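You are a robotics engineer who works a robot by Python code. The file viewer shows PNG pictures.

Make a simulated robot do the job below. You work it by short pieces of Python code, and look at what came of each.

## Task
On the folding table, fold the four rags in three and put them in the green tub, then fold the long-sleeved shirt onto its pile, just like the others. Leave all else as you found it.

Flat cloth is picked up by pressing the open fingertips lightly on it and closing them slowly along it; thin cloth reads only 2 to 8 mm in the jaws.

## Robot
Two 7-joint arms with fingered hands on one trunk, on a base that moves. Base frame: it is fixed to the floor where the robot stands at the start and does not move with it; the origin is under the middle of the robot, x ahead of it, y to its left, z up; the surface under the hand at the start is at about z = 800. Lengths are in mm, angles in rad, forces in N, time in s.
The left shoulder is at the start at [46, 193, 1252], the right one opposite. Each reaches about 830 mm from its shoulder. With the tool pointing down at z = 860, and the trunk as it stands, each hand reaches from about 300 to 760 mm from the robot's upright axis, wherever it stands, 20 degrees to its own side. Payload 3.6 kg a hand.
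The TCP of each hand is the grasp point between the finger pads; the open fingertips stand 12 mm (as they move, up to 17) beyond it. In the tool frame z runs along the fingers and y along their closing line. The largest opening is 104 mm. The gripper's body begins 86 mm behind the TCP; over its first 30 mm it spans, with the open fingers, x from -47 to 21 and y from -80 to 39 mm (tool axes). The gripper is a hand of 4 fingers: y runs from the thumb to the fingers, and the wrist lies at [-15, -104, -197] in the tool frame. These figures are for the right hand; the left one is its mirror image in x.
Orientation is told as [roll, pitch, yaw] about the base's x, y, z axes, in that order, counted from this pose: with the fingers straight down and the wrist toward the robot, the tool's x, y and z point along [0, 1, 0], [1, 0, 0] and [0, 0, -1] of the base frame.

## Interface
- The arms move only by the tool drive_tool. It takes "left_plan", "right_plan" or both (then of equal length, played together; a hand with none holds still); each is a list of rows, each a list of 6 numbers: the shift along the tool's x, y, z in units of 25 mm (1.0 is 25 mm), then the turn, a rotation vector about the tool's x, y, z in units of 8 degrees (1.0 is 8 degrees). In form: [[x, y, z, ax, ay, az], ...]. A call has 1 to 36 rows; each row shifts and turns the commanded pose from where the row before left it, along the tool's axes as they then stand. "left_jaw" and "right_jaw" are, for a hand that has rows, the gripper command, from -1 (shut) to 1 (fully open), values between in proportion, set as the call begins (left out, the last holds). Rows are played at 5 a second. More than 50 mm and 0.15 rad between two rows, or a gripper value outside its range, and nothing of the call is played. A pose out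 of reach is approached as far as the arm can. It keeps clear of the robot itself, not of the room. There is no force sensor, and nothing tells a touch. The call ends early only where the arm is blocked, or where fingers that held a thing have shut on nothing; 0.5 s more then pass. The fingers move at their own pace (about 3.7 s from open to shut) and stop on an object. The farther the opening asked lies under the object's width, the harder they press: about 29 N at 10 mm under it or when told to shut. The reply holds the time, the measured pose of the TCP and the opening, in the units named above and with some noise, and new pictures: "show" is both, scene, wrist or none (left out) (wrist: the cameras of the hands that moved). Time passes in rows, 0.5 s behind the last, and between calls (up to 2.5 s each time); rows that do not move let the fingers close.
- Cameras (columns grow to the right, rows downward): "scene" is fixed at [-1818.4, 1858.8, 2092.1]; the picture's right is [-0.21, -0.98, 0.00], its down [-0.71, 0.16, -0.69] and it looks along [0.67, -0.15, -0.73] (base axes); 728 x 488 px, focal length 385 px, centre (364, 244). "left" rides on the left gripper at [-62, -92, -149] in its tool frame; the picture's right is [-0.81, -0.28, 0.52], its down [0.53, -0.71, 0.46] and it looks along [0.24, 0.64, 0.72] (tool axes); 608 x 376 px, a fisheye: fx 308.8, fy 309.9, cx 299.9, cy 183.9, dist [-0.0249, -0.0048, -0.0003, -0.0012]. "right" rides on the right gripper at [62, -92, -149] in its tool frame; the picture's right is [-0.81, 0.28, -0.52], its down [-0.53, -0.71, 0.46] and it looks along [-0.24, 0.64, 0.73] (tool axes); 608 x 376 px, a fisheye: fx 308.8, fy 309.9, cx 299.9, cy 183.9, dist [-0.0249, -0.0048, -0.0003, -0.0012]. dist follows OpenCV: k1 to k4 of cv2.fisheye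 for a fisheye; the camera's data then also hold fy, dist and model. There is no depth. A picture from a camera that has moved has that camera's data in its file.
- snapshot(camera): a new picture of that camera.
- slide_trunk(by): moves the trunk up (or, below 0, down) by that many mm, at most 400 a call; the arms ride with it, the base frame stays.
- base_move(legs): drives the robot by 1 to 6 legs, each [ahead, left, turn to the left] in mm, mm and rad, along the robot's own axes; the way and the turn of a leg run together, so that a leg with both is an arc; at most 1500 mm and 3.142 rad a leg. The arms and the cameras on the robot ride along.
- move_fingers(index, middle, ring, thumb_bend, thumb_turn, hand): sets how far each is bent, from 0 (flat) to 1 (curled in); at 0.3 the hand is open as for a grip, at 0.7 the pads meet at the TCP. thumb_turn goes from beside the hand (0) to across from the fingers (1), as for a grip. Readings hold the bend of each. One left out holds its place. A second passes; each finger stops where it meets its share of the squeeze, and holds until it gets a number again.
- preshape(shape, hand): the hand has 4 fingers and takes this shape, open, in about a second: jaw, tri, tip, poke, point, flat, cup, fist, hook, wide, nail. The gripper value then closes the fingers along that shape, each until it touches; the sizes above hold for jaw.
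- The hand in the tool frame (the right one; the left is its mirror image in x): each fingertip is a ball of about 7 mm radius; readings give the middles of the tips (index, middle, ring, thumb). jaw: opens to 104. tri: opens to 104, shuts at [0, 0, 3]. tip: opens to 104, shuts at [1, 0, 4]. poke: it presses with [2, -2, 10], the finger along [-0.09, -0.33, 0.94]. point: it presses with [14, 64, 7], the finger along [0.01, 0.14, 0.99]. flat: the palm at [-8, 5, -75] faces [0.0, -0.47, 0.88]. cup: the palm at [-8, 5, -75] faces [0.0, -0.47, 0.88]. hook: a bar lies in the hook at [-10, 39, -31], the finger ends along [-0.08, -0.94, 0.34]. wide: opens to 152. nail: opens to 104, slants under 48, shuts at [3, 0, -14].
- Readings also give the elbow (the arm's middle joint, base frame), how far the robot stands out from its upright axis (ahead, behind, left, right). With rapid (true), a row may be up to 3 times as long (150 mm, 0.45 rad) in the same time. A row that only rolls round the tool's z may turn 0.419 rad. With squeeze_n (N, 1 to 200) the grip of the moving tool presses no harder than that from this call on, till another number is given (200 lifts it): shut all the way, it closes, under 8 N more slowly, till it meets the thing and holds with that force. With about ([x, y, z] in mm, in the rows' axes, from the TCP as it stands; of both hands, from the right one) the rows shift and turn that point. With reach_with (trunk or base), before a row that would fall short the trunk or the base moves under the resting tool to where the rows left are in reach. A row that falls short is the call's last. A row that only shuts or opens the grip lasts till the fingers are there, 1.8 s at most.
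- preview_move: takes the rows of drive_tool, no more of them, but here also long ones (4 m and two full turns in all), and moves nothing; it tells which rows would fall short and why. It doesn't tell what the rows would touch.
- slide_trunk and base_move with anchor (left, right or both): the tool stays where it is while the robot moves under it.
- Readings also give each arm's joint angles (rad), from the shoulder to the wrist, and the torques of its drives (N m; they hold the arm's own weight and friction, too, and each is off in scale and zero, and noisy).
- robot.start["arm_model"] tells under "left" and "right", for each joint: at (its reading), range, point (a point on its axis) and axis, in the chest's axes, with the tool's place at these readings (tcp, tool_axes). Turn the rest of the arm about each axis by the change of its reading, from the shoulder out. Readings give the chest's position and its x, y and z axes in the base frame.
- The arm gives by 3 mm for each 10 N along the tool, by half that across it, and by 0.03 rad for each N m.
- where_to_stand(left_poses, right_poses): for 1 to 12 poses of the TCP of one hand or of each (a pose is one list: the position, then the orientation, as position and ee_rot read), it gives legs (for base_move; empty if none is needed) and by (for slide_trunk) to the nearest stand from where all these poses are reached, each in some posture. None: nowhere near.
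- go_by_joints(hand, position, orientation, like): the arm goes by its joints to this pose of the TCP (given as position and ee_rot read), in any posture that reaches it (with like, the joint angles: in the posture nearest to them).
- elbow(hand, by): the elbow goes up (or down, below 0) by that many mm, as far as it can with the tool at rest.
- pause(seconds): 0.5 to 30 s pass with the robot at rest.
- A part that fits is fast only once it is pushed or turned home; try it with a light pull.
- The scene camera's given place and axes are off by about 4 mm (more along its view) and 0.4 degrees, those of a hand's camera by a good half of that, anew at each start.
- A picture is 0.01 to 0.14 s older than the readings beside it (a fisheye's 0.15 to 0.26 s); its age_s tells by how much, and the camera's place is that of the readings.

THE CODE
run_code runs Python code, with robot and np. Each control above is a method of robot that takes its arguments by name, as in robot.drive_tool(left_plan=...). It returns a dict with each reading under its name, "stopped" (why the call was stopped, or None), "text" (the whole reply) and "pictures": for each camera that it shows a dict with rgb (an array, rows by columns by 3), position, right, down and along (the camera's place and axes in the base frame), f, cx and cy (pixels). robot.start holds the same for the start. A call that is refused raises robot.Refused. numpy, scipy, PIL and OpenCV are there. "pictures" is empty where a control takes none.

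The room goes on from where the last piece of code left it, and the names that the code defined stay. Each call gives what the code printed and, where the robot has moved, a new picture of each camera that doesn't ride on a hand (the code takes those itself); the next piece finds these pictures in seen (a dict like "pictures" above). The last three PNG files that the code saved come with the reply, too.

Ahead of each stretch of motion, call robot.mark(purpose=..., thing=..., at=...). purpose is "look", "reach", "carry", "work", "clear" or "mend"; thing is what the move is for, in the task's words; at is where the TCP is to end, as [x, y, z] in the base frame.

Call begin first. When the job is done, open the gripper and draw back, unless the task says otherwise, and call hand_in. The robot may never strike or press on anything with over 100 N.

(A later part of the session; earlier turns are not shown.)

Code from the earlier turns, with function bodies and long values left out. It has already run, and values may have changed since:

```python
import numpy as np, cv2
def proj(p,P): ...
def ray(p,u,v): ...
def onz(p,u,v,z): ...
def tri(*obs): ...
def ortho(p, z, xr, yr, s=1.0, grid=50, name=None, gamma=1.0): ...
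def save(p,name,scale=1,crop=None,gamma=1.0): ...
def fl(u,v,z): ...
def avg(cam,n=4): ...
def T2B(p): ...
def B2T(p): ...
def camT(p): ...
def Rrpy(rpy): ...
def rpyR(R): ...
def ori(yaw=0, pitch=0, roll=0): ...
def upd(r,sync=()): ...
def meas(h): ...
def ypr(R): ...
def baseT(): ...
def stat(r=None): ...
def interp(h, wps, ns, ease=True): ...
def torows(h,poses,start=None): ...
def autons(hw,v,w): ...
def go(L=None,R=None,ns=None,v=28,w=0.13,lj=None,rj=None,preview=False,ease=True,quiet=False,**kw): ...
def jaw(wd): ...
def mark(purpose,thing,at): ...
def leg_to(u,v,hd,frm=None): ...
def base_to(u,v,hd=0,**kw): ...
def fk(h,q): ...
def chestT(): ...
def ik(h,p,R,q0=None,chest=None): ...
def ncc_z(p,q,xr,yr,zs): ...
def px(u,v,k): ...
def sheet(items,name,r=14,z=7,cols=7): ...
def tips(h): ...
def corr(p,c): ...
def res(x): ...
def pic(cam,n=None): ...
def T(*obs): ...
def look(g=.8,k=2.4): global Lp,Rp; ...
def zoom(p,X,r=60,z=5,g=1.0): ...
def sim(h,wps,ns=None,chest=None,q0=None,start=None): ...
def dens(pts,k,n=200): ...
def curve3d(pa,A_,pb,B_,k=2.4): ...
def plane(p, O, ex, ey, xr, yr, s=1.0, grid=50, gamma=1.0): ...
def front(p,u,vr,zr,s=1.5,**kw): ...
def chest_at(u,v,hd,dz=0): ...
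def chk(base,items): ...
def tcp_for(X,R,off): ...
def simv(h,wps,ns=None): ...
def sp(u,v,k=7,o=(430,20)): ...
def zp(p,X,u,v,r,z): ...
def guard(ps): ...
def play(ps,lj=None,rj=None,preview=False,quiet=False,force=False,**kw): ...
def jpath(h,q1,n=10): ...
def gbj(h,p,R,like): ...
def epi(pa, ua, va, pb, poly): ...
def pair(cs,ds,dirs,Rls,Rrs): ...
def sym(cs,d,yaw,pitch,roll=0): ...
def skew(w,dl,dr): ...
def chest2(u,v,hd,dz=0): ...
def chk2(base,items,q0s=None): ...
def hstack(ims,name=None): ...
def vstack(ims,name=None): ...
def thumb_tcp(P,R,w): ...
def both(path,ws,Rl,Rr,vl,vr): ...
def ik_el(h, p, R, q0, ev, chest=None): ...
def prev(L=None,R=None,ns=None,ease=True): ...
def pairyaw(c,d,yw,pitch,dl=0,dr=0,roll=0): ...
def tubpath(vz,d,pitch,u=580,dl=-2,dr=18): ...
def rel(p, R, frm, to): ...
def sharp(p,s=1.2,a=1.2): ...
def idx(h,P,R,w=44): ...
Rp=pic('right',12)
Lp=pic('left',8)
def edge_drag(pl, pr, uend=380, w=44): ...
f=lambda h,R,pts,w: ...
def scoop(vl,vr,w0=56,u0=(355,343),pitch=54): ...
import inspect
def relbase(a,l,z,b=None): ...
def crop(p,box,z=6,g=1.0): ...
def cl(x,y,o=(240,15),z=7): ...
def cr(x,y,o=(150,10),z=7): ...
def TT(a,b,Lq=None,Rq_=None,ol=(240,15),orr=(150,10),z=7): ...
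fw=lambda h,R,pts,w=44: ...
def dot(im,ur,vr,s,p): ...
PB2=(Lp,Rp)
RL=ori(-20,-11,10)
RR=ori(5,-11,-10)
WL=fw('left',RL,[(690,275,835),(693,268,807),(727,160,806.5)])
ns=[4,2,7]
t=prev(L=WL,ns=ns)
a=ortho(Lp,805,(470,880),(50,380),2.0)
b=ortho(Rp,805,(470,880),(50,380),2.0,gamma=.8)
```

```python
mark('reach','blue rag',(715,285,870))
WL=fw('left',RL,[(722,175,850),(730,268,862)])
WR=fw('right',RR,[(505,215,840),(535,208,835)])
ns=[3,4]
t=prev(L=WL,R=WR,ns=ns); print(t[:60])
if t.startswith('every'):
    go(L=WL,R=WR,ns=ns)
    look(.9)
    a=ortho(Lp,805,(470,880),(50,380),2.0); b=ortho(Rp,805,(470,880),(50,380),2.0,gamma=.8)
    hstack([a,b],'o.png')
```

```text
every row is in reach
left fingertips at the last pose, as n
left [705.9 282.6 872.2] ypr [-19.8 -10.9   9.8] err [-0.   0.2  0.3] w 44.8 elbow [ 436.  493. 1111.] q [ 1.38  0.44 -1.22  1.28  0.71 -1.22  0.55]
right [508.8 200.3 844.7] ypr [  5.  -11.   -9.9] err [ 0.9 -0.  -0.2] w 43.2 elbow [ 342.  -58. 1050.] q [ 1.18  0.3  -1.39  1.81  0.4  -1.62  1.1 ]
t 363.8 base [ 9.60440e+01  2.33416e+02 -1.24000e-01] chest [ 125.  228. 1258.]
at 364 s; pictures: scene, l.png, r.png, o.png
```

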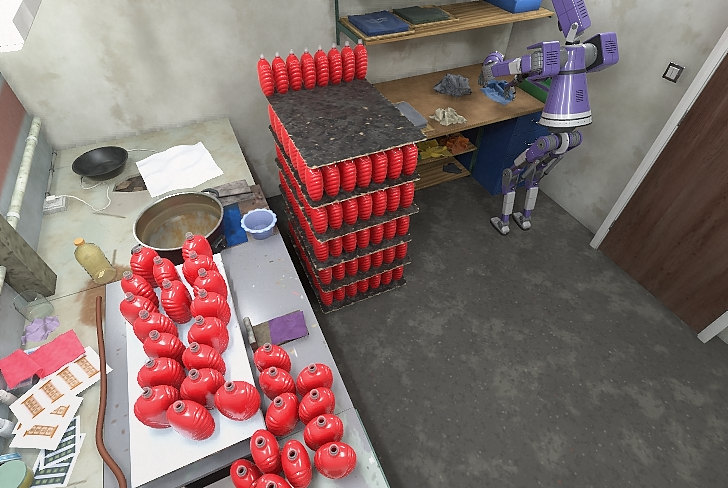

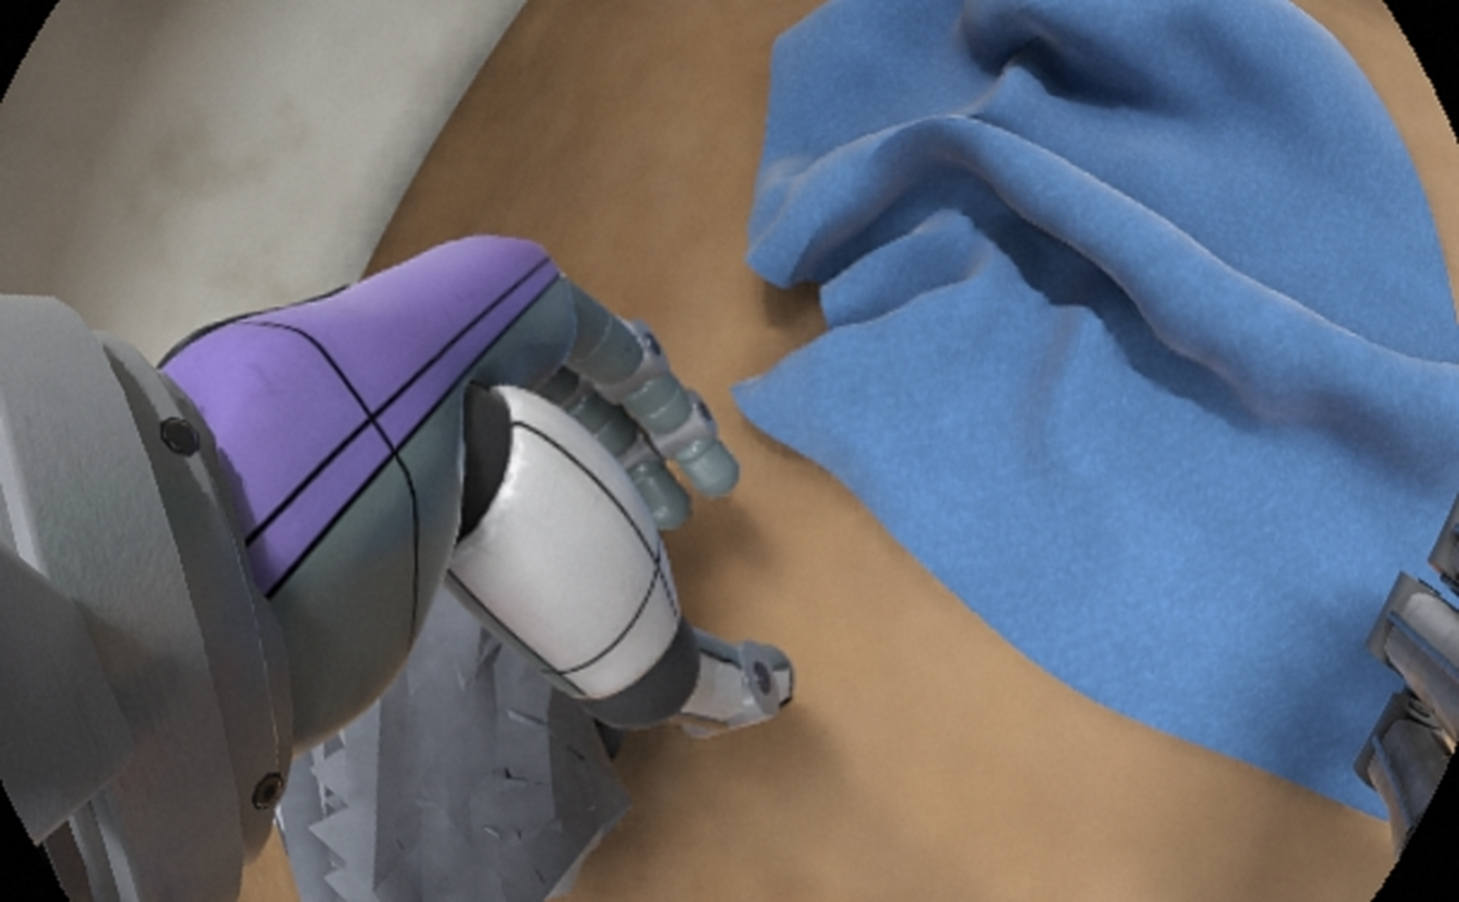

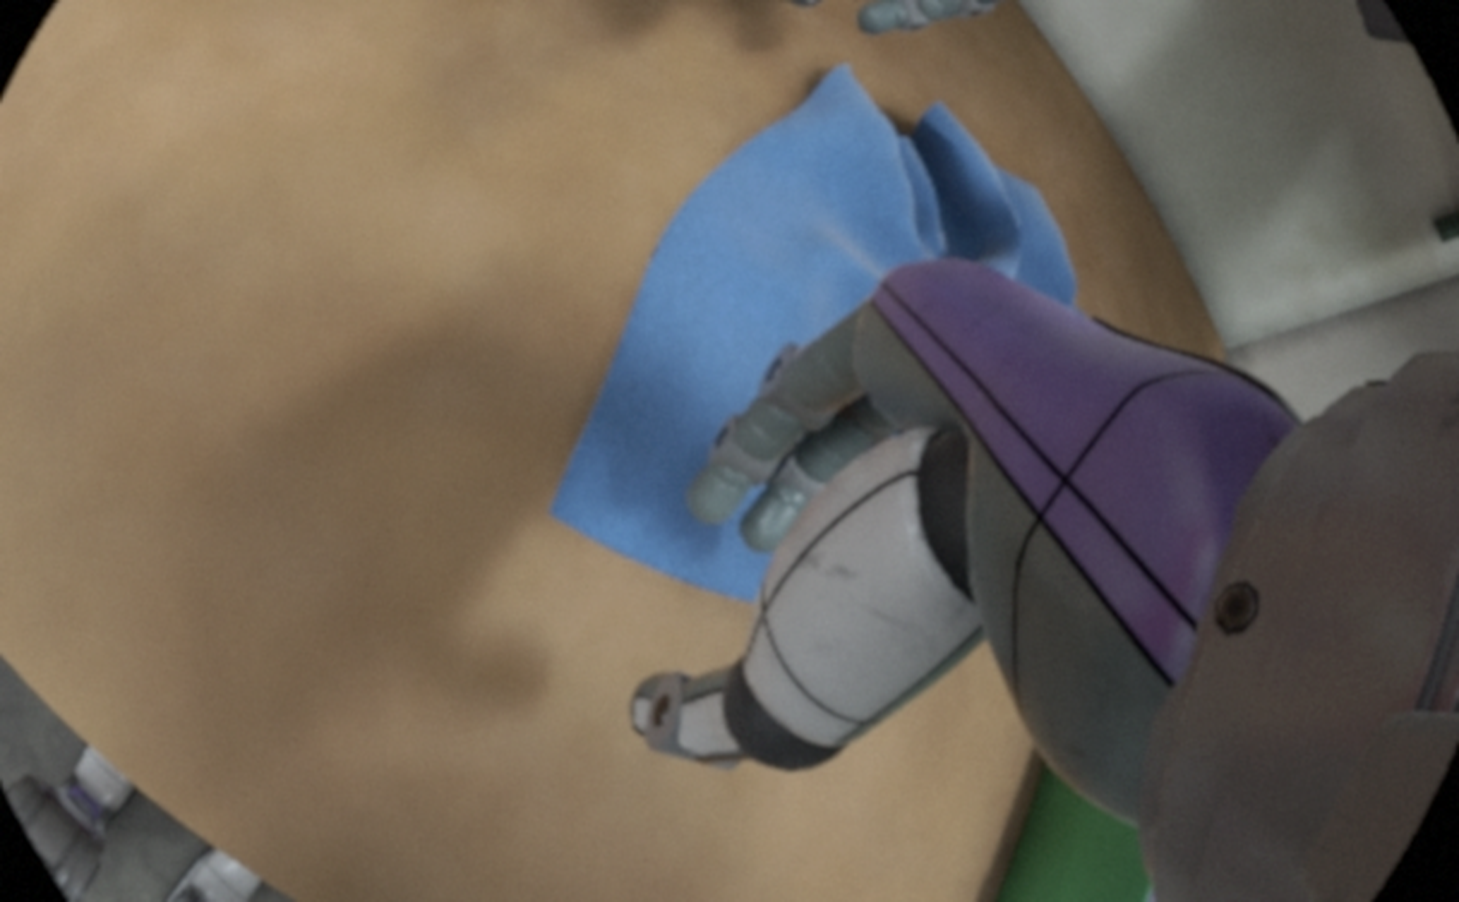

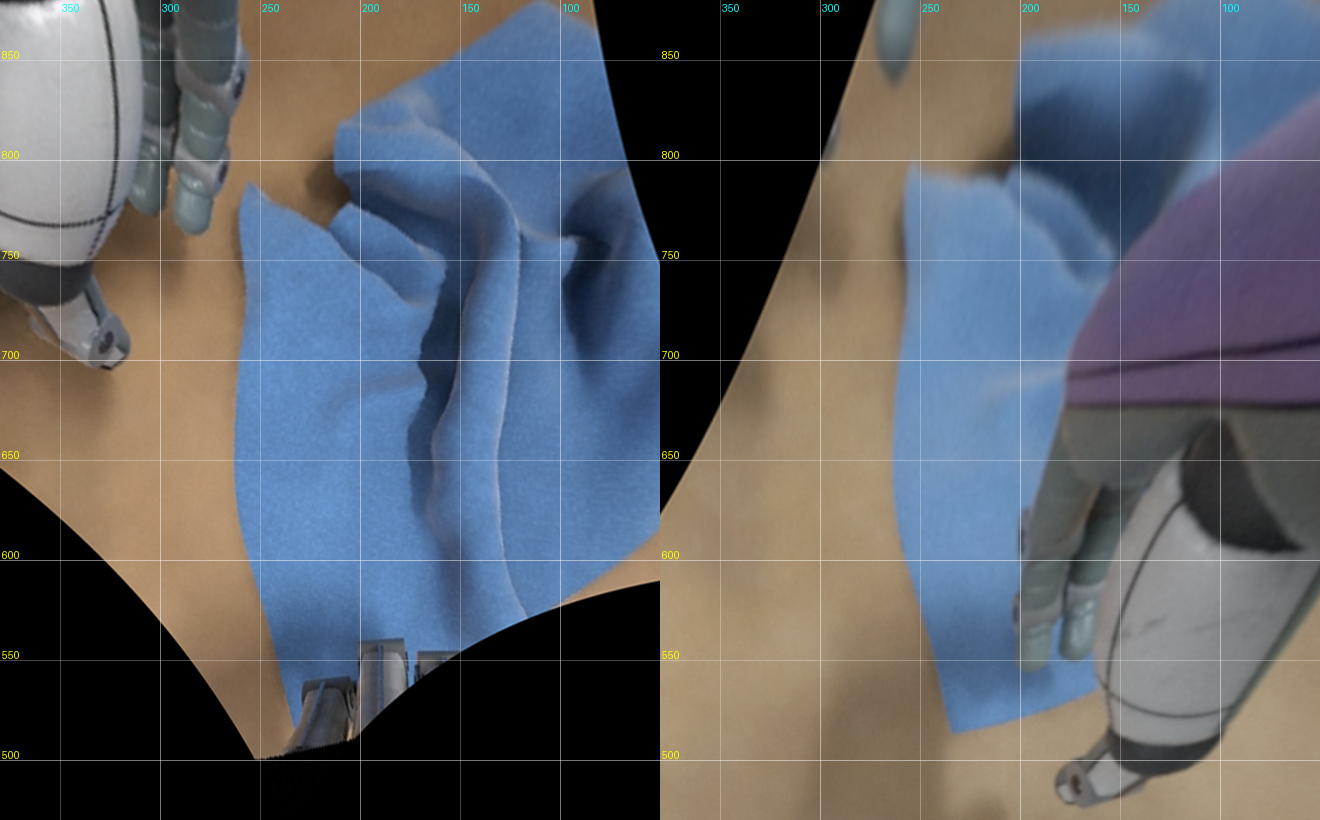

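```python
PB4=(Lp,Rp)
print(T((Lp,733,388,2.4),(Rp,845,65,2.4)))
crop(Lp,(290,100,450,290),6,1).save('l.png'); crop(Rp,(255,10,415,130),7,.8).save('r.png')
crop(PB2[1],(20,20,170,170),6,.8).save('o.png')
```

```text
(array([783.7, 254.7, 810.3]), [0.9, 0.9])
at 364 s; pictures: l.png, r.png, o.png
```

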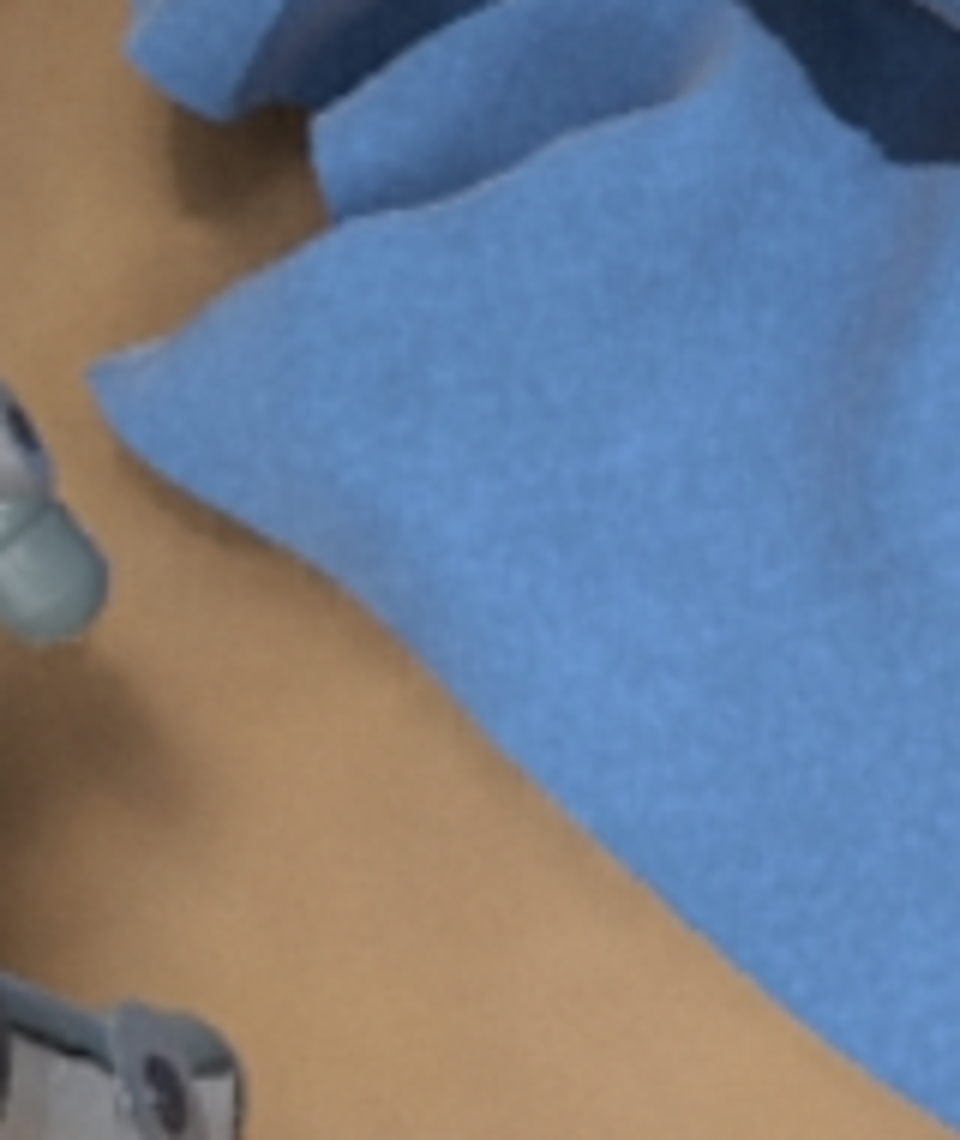

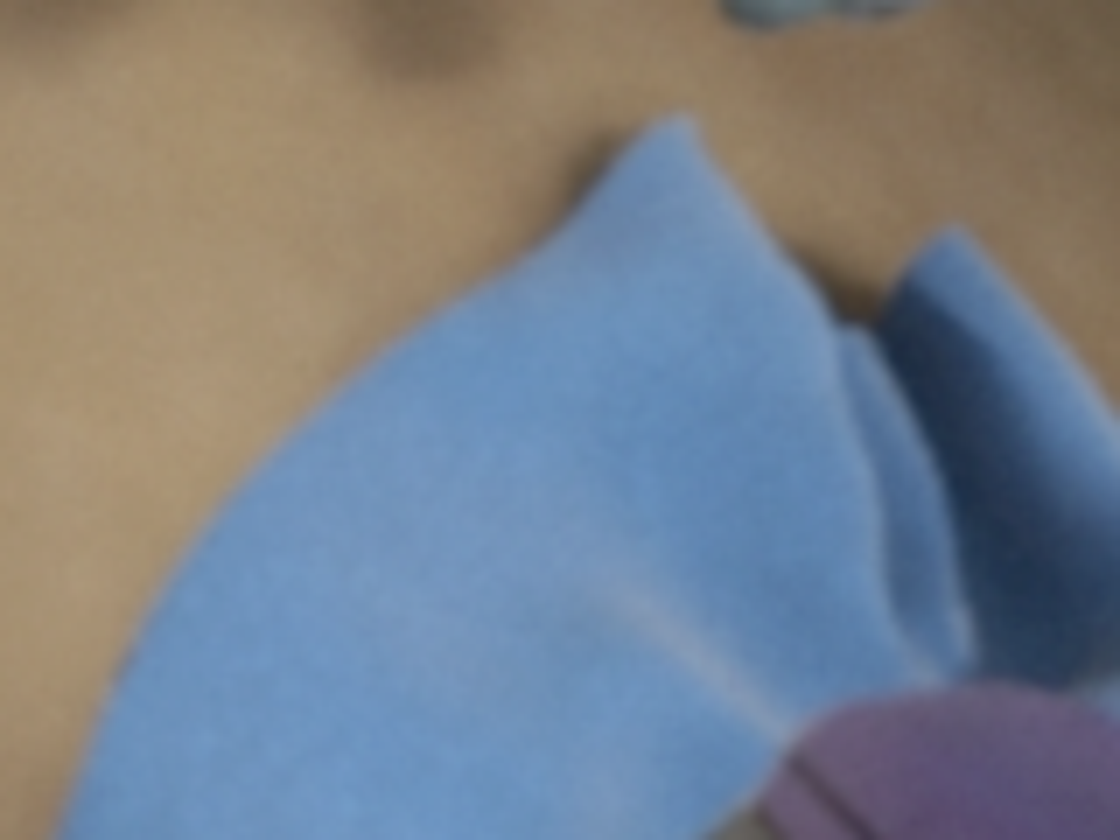

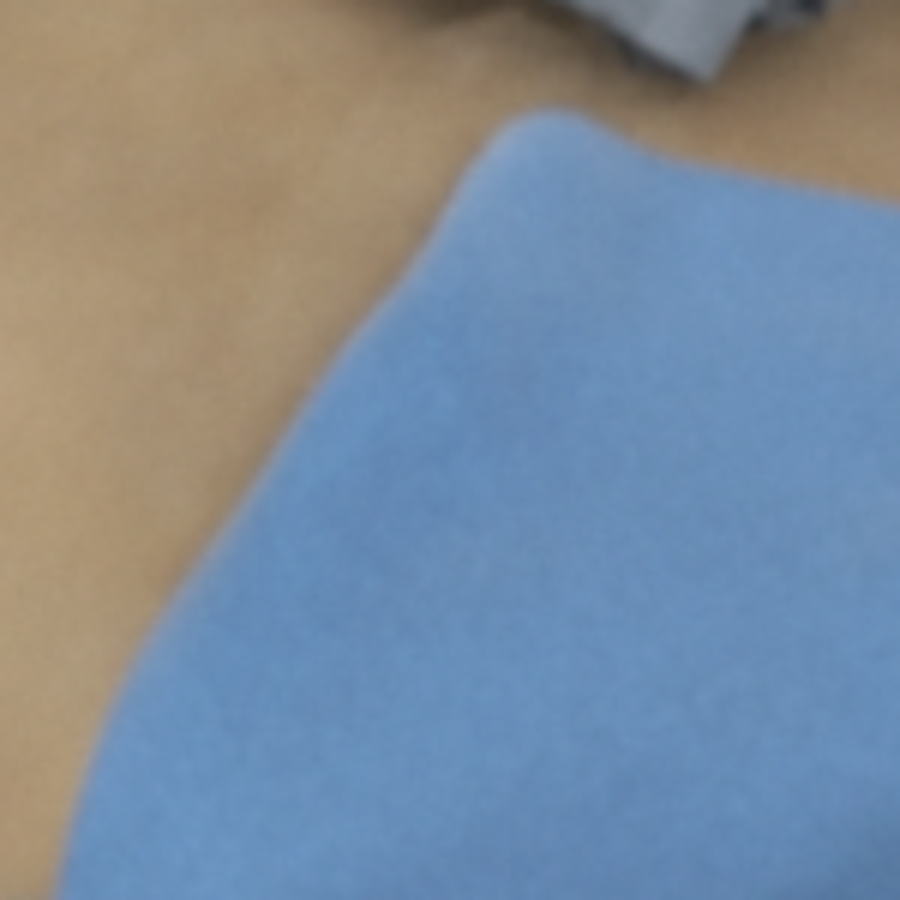

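```python
mark('work','blue rag',(575,270,818))
WL=fw('left',RL,[(753,236,835),(754,233,806.5),(719,291,806.5),(666,349,806.5),(606,373,806.5)])
WR=fw('right',RR,[(540,212,825),(541,212,806.5),(535,185,806.5),(560,165,806.5),(595,160,806.5)])
ns=[3,3,4,4,4]
t=prev(L=WL,R=WR,ns=ns); print(t[:60])
if t.startswith('every'):
    go(L=WL,R=WR,ns=ns)
    look(.9)
```

```text
every row is in reach
left fingertips at the last pose, as n
left [583.8 385.7 819.3] ypr [-19.8 -10.3   9.9] err [ 1.9 -1.7  2.9] w 44.8 elbow [ 351.  620. 1100.] q [ 1.1   0.88 -1.25  1.83  0.56 -1.14  0.76]
right [568.3 153.2 818.9] ypr [  5.1 -10.7  -9.7] err [0.3 0.9 2.5] w 42.4 elbow [ 343.  -75. 1061.] q [ 1.2   0.35 -1.36  1.6   0.45 -1.4   0.96]
t 367.8 base [ 9.60440e+01  2.33416e+02 -1.24000e-01] chest [ 124.  228. 1259.]
at 368 s; pictures: scene, l.png, r.png
```

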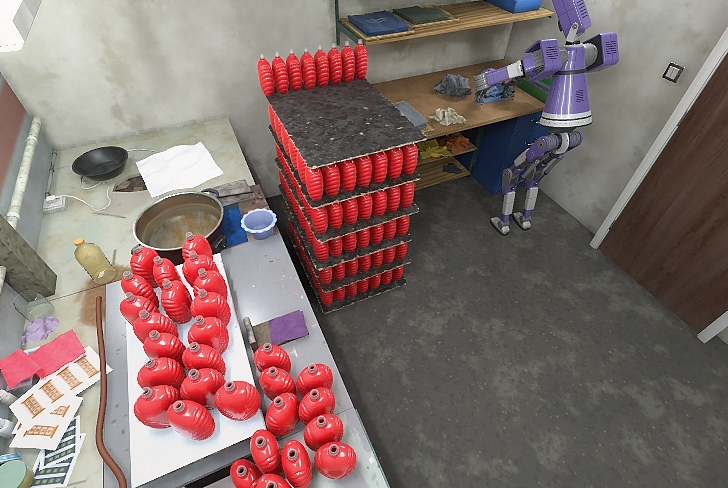

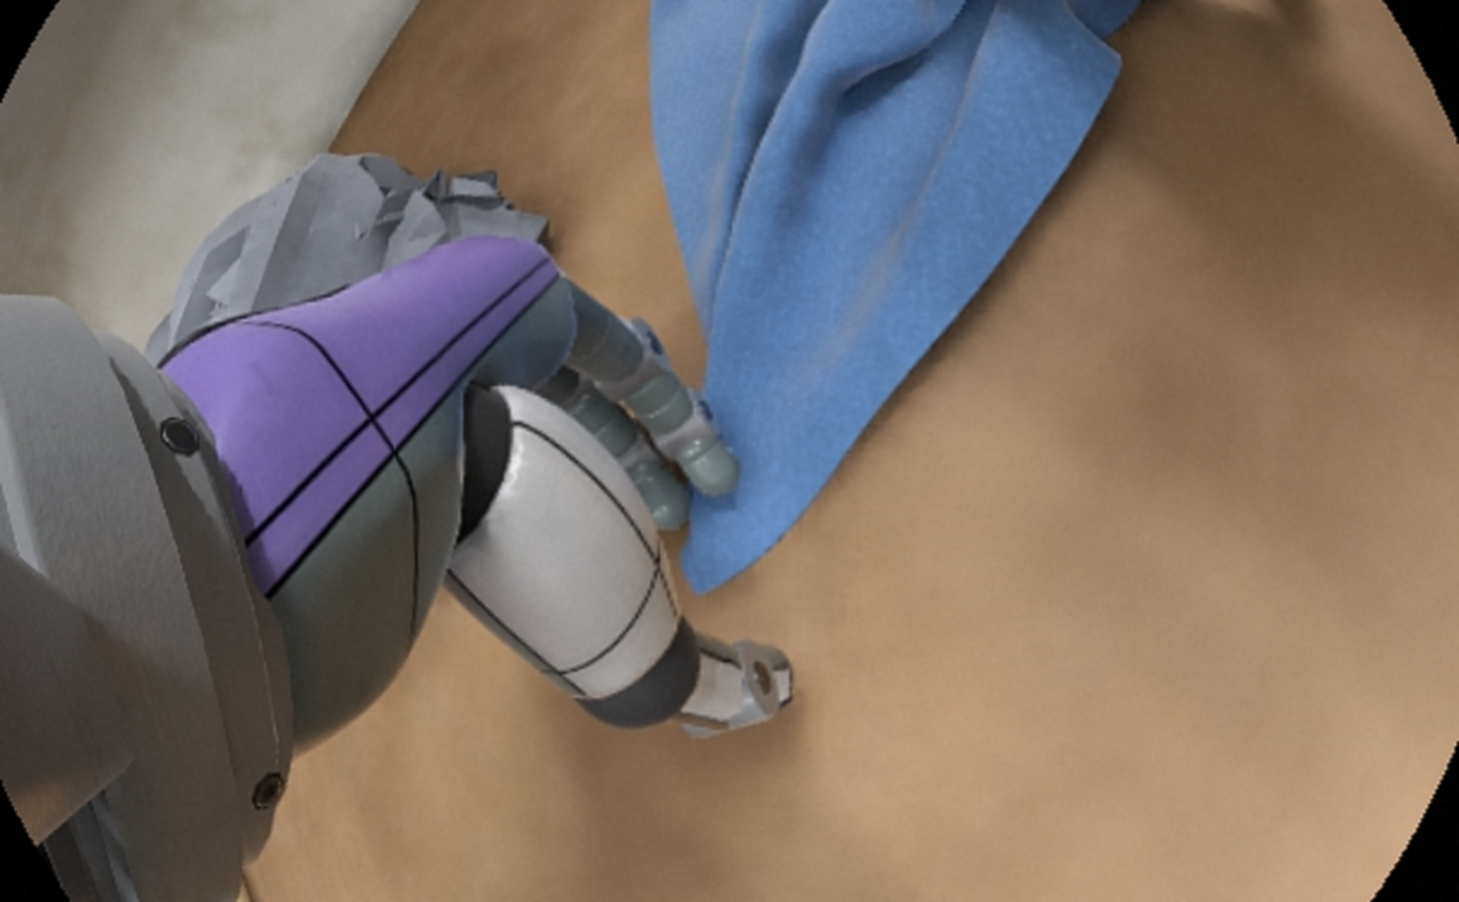

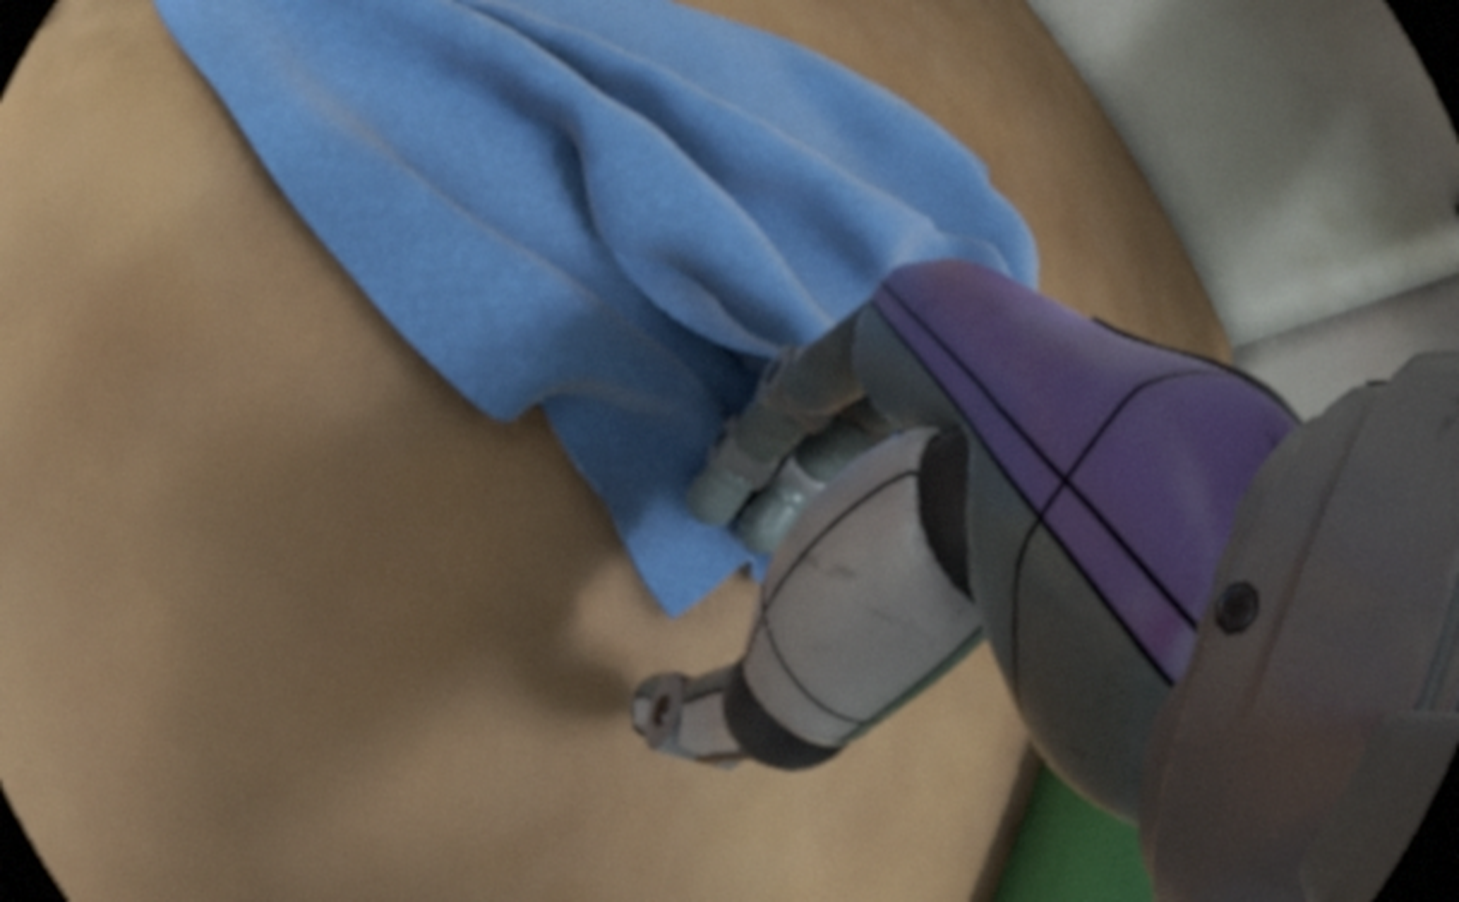

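```python
mark('work','blue rag',(385,368,818))
r=base_to(-95,335,-0.124)
look(.9)
a=ortho(Lp,803,(330,800),(80,560),1.5); b=ortho(Rp,803,(330,800),(80,560),1.5,gamma=.8)
hstack([a,b],'o.png')
print(tips('left')[0],tips('right')[0])
```

```text
left [390.6 490.6 818.1] ypr [-19.5 -10.6   9.9] err [0. 0. 0.] w 43.7 elbow [ 158.  722. 1101.] q [ 1.1   0.89 -1.26  1.83  0.56 -1.14  0.76]
right [377.3 255.7 817.7] ypr [  5.3 -10.9  -9.8] err [0. 0. 0.] w 42.9 elbow [ 153.   28. 1061.] q [ 1.2   0.35 -1.36  1.6   0.45 -1.4   0.96]
t 370.0 base [-9.65820e+01  3.34065e+02 -1.23000e-01] chest [ -67.  330. 1259.]
[412.53256887 476.70199575 809.43139188] [400.81024381 263.16956211 808.83936548]
at 370 s; pictures: scene, l.png, r.png, o.png
```

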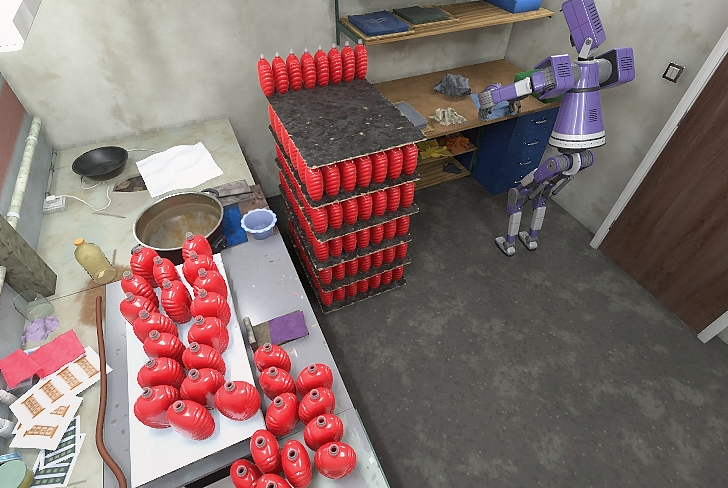

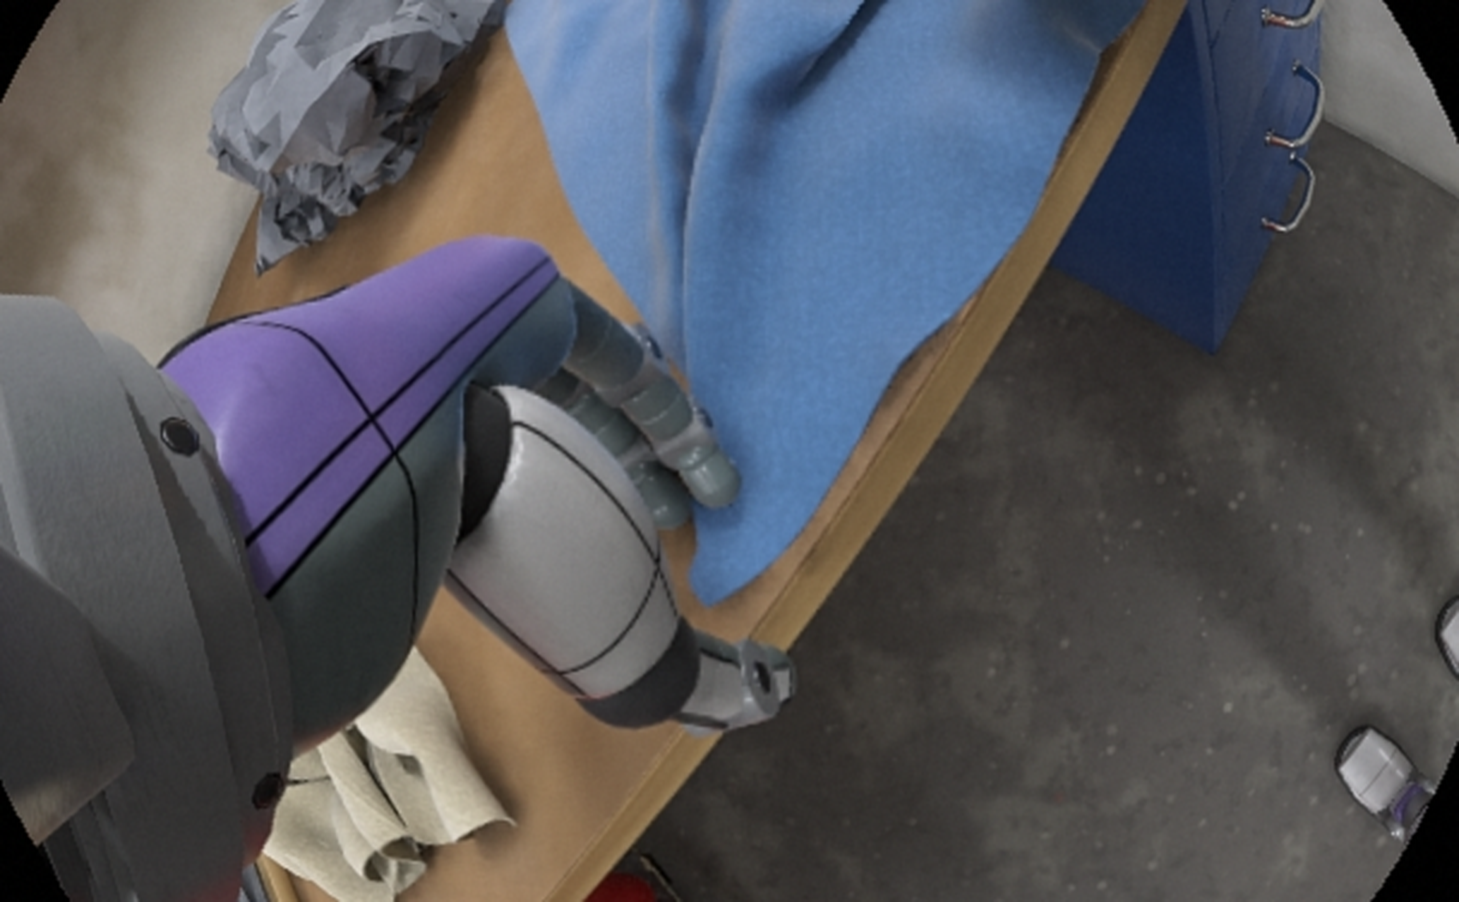

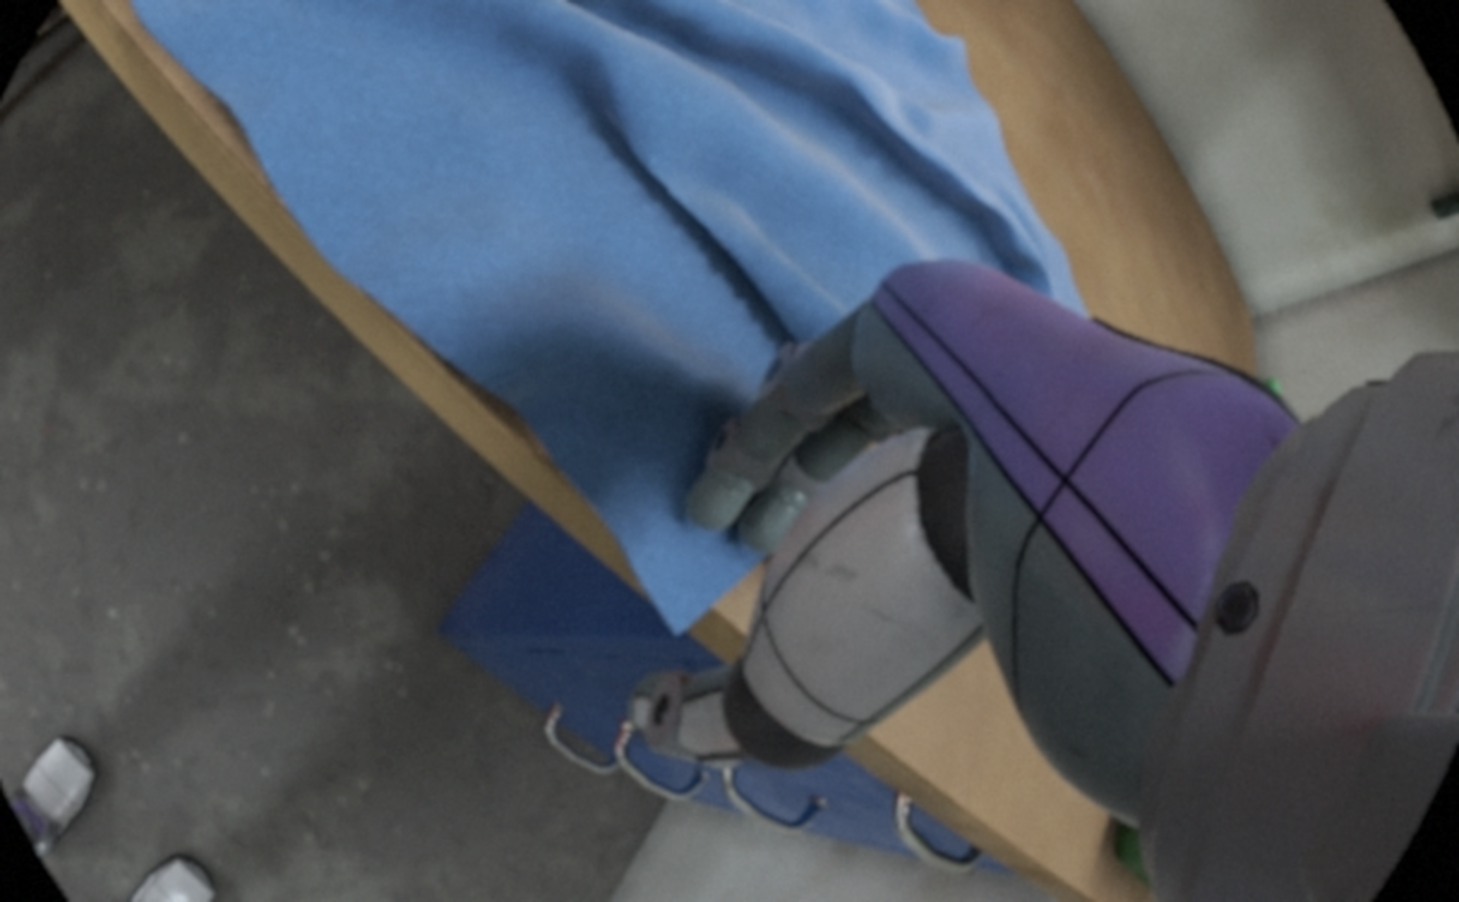

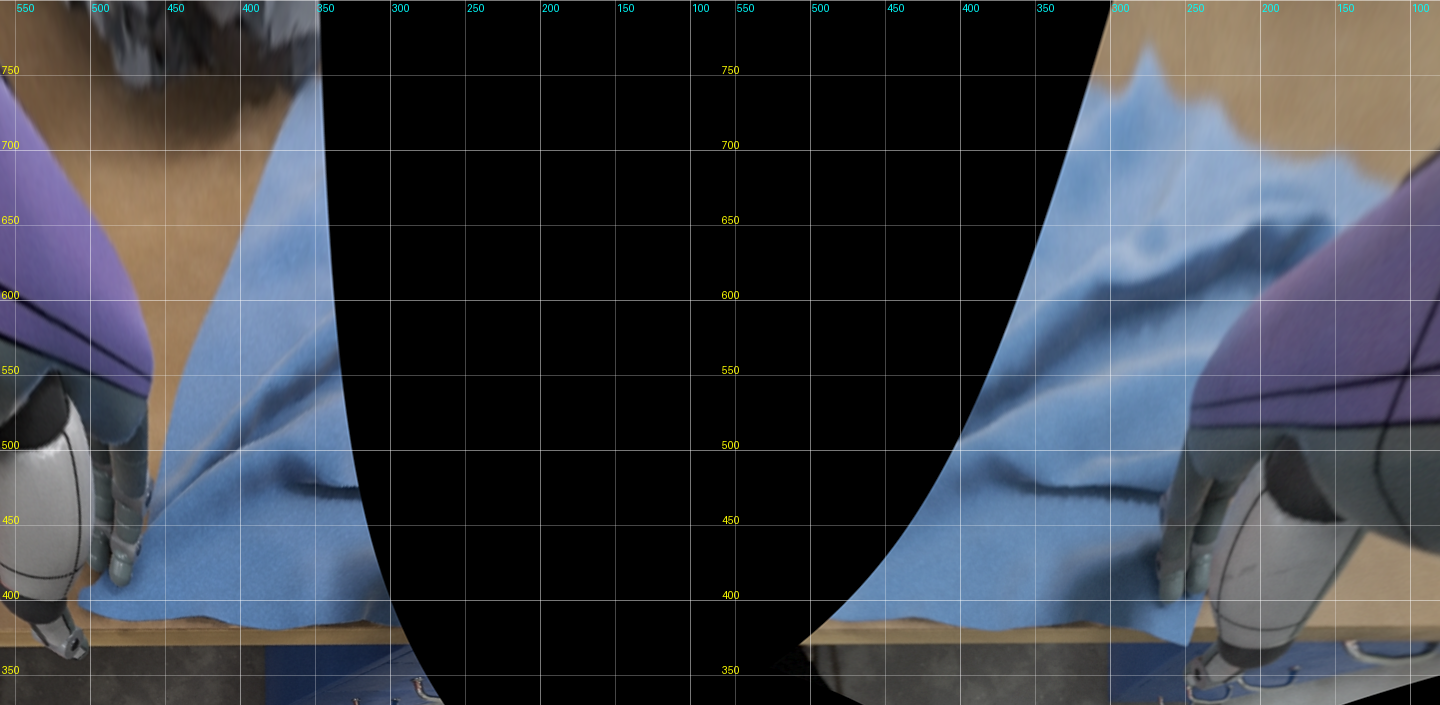

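```python
mark('work','blue rag',(357,372,818))
WL=fw('left',RL,[(381,481,806)]); WR=fw('right',RR,[(382,261,806)])
go(L=WL,R=WR,ns=[4],quiet=True)
print(tips('left')[0],tips('right')[0])
vl,vr=487,270
Rl,Rr=ori(-12,54,0),ori(12,54,0)
WL=[(idx('left',(380,482,835),RL),RL),(np.array([345,488,838.]),ori(-15,22,4)),(thumb_tcp((330,vl,790),Rl,56),Rl),(thumb_tcp((338,vl,764),Rl,56),Rl)]
WR=[(idx('right',(381,262,835),RR),RR),(np.array([345,268,838.]),ori(10,22,-4)),(thumb_tcp((330,vr,790),Rr,56),Rr),(thumb_tcp((338,vr,764),Rr,56),Rr)]
ns=[2,5,5,2]
t=prev(L=WL,R=WR,ns=ns); print(t[:60]); print(sim('left',WL,ns)); print(sim('right',WR,ns))
if t.startswith('every'):
    mark('reach','blue rag',(358,378,793))
    go(L=WL,R=WR,ns=ns,lj=jaw(56),rj=jaw(56))
look(.9)
```

```text
[386.82862251 479.22532553 808.88329575] [387.32359449 261.59136508 809.33093278]
every row is in reach
left fingertips at the last pose, as n
left maxerr 0.0 q [ 0.47  0.84 -1.22  1.61 -1.54 -1.08  2.37] elbow [  39.  725. 1026.] v range 725.0 774.0 zmin 1026.0 wrist [197. 532. 827.]
[ 0.46527736  0.83549307 -1.22196973  1.60623873 -1.54453581 -1.07835545
  2.37000459]
right maxerr 0.0 q [ 0.8   0.49 -1.6   1.48 -1.38 -1.08  2.19] elbow [ 43.  -0. 994.] v range -32.0 16.0 zmin 994.0 wrist [197. 225. 827.]
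[ 0.8019352   0.49131363 -1.60065002  1.47655387 -1.38159193 -1.08309316
  2.19324422]
left [357.7 482.6 794.5] ypr [-12.4  53.8   0.3] err [ 1.  -0.4 -0.1] w 56.2 elbow [  32.  725. 1023.] q [ 0.43  0.83 -1.16  1.61 -1.57 -1.04  2.37]
right [356.7 274.1 794.7] ypr [12.  54.1 -0. ] err [0.  0.1 0.1] w 56.2 elbow [ 33.   2. 988.] q [ 0.75  0.49 -1.53  1.48 -1.43 -1.04  2.18]
t 375.5 base [-9.66610e+01  3.34183e+02 -1.23000e-01] chest [ -67.  330. 1259.]
at 376 s; pictures: scene, l.png, r.png
```

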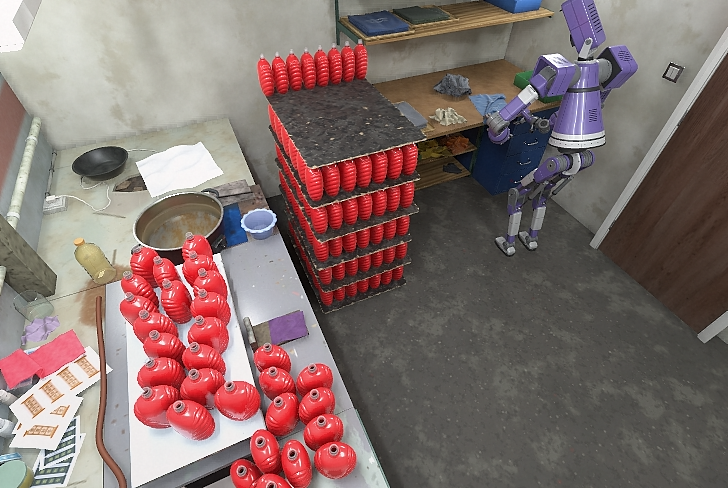

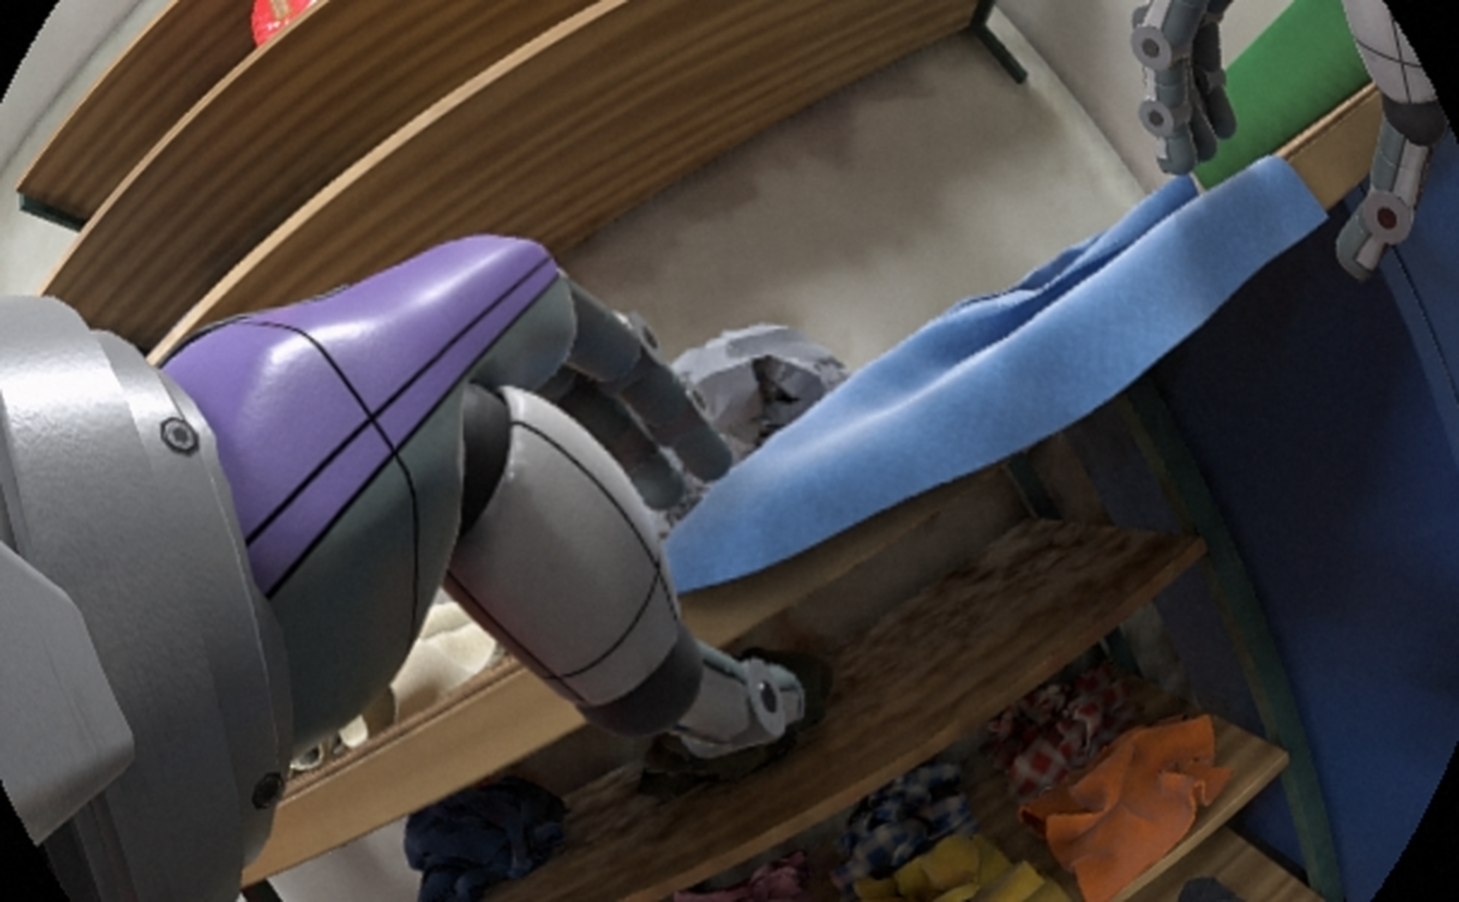

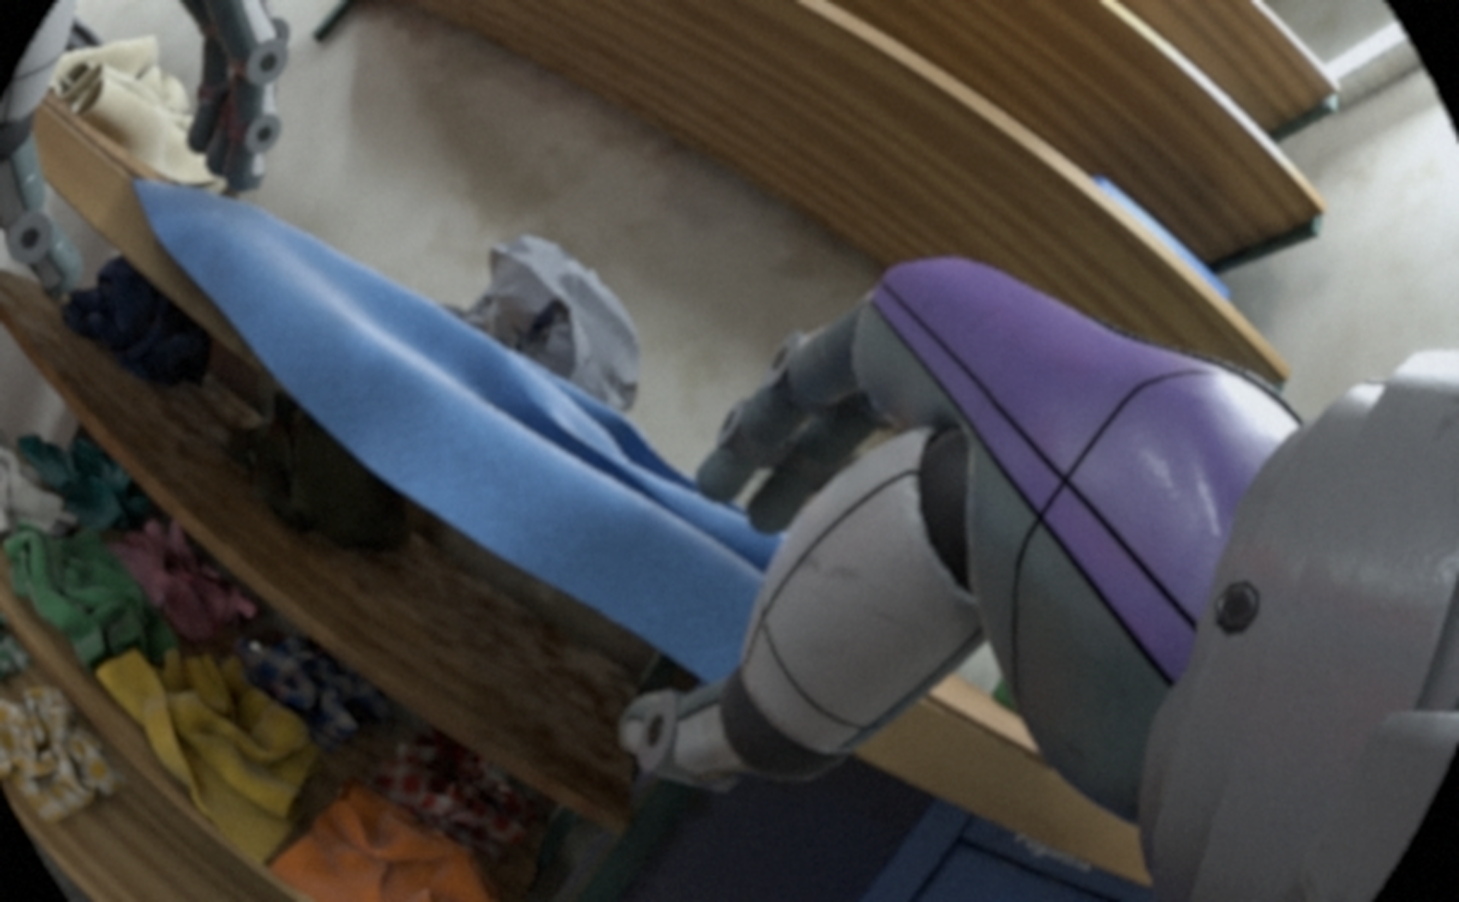

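```python
a=front(Lp,368,(210,560),(740,850),4); b=front(Rp,368,(210,560),(740,850),4,gamma=.8)
vstack([a,b],'o.png')
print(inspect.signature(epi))
poly=[(135,180),(155,235),(215,295),(285,385),(365,465),(470,540),(600,610),(705,680)]
for q in [(700,590),(770,567),(860,522),(1010,460),(1100,408),(1190,335)]:
    try: print(q,epi(Lp,q[0]/2.4,q[1]/2.4,Rp,[(x/2.4,y/2.4) for x,y in poly]))
    except Exception as e: print(e)
```

```text
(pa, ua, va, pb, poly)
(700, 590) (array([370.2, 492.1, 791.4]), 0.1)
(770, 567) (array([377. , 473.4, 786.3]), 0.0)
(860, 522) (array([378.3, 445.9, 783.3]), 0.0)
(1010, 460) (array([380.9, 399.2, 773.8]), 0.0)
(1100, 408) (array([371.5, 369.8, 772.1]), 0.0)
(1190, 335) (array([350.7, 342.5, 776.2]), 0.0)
at 376 s; pictures: o.png
```

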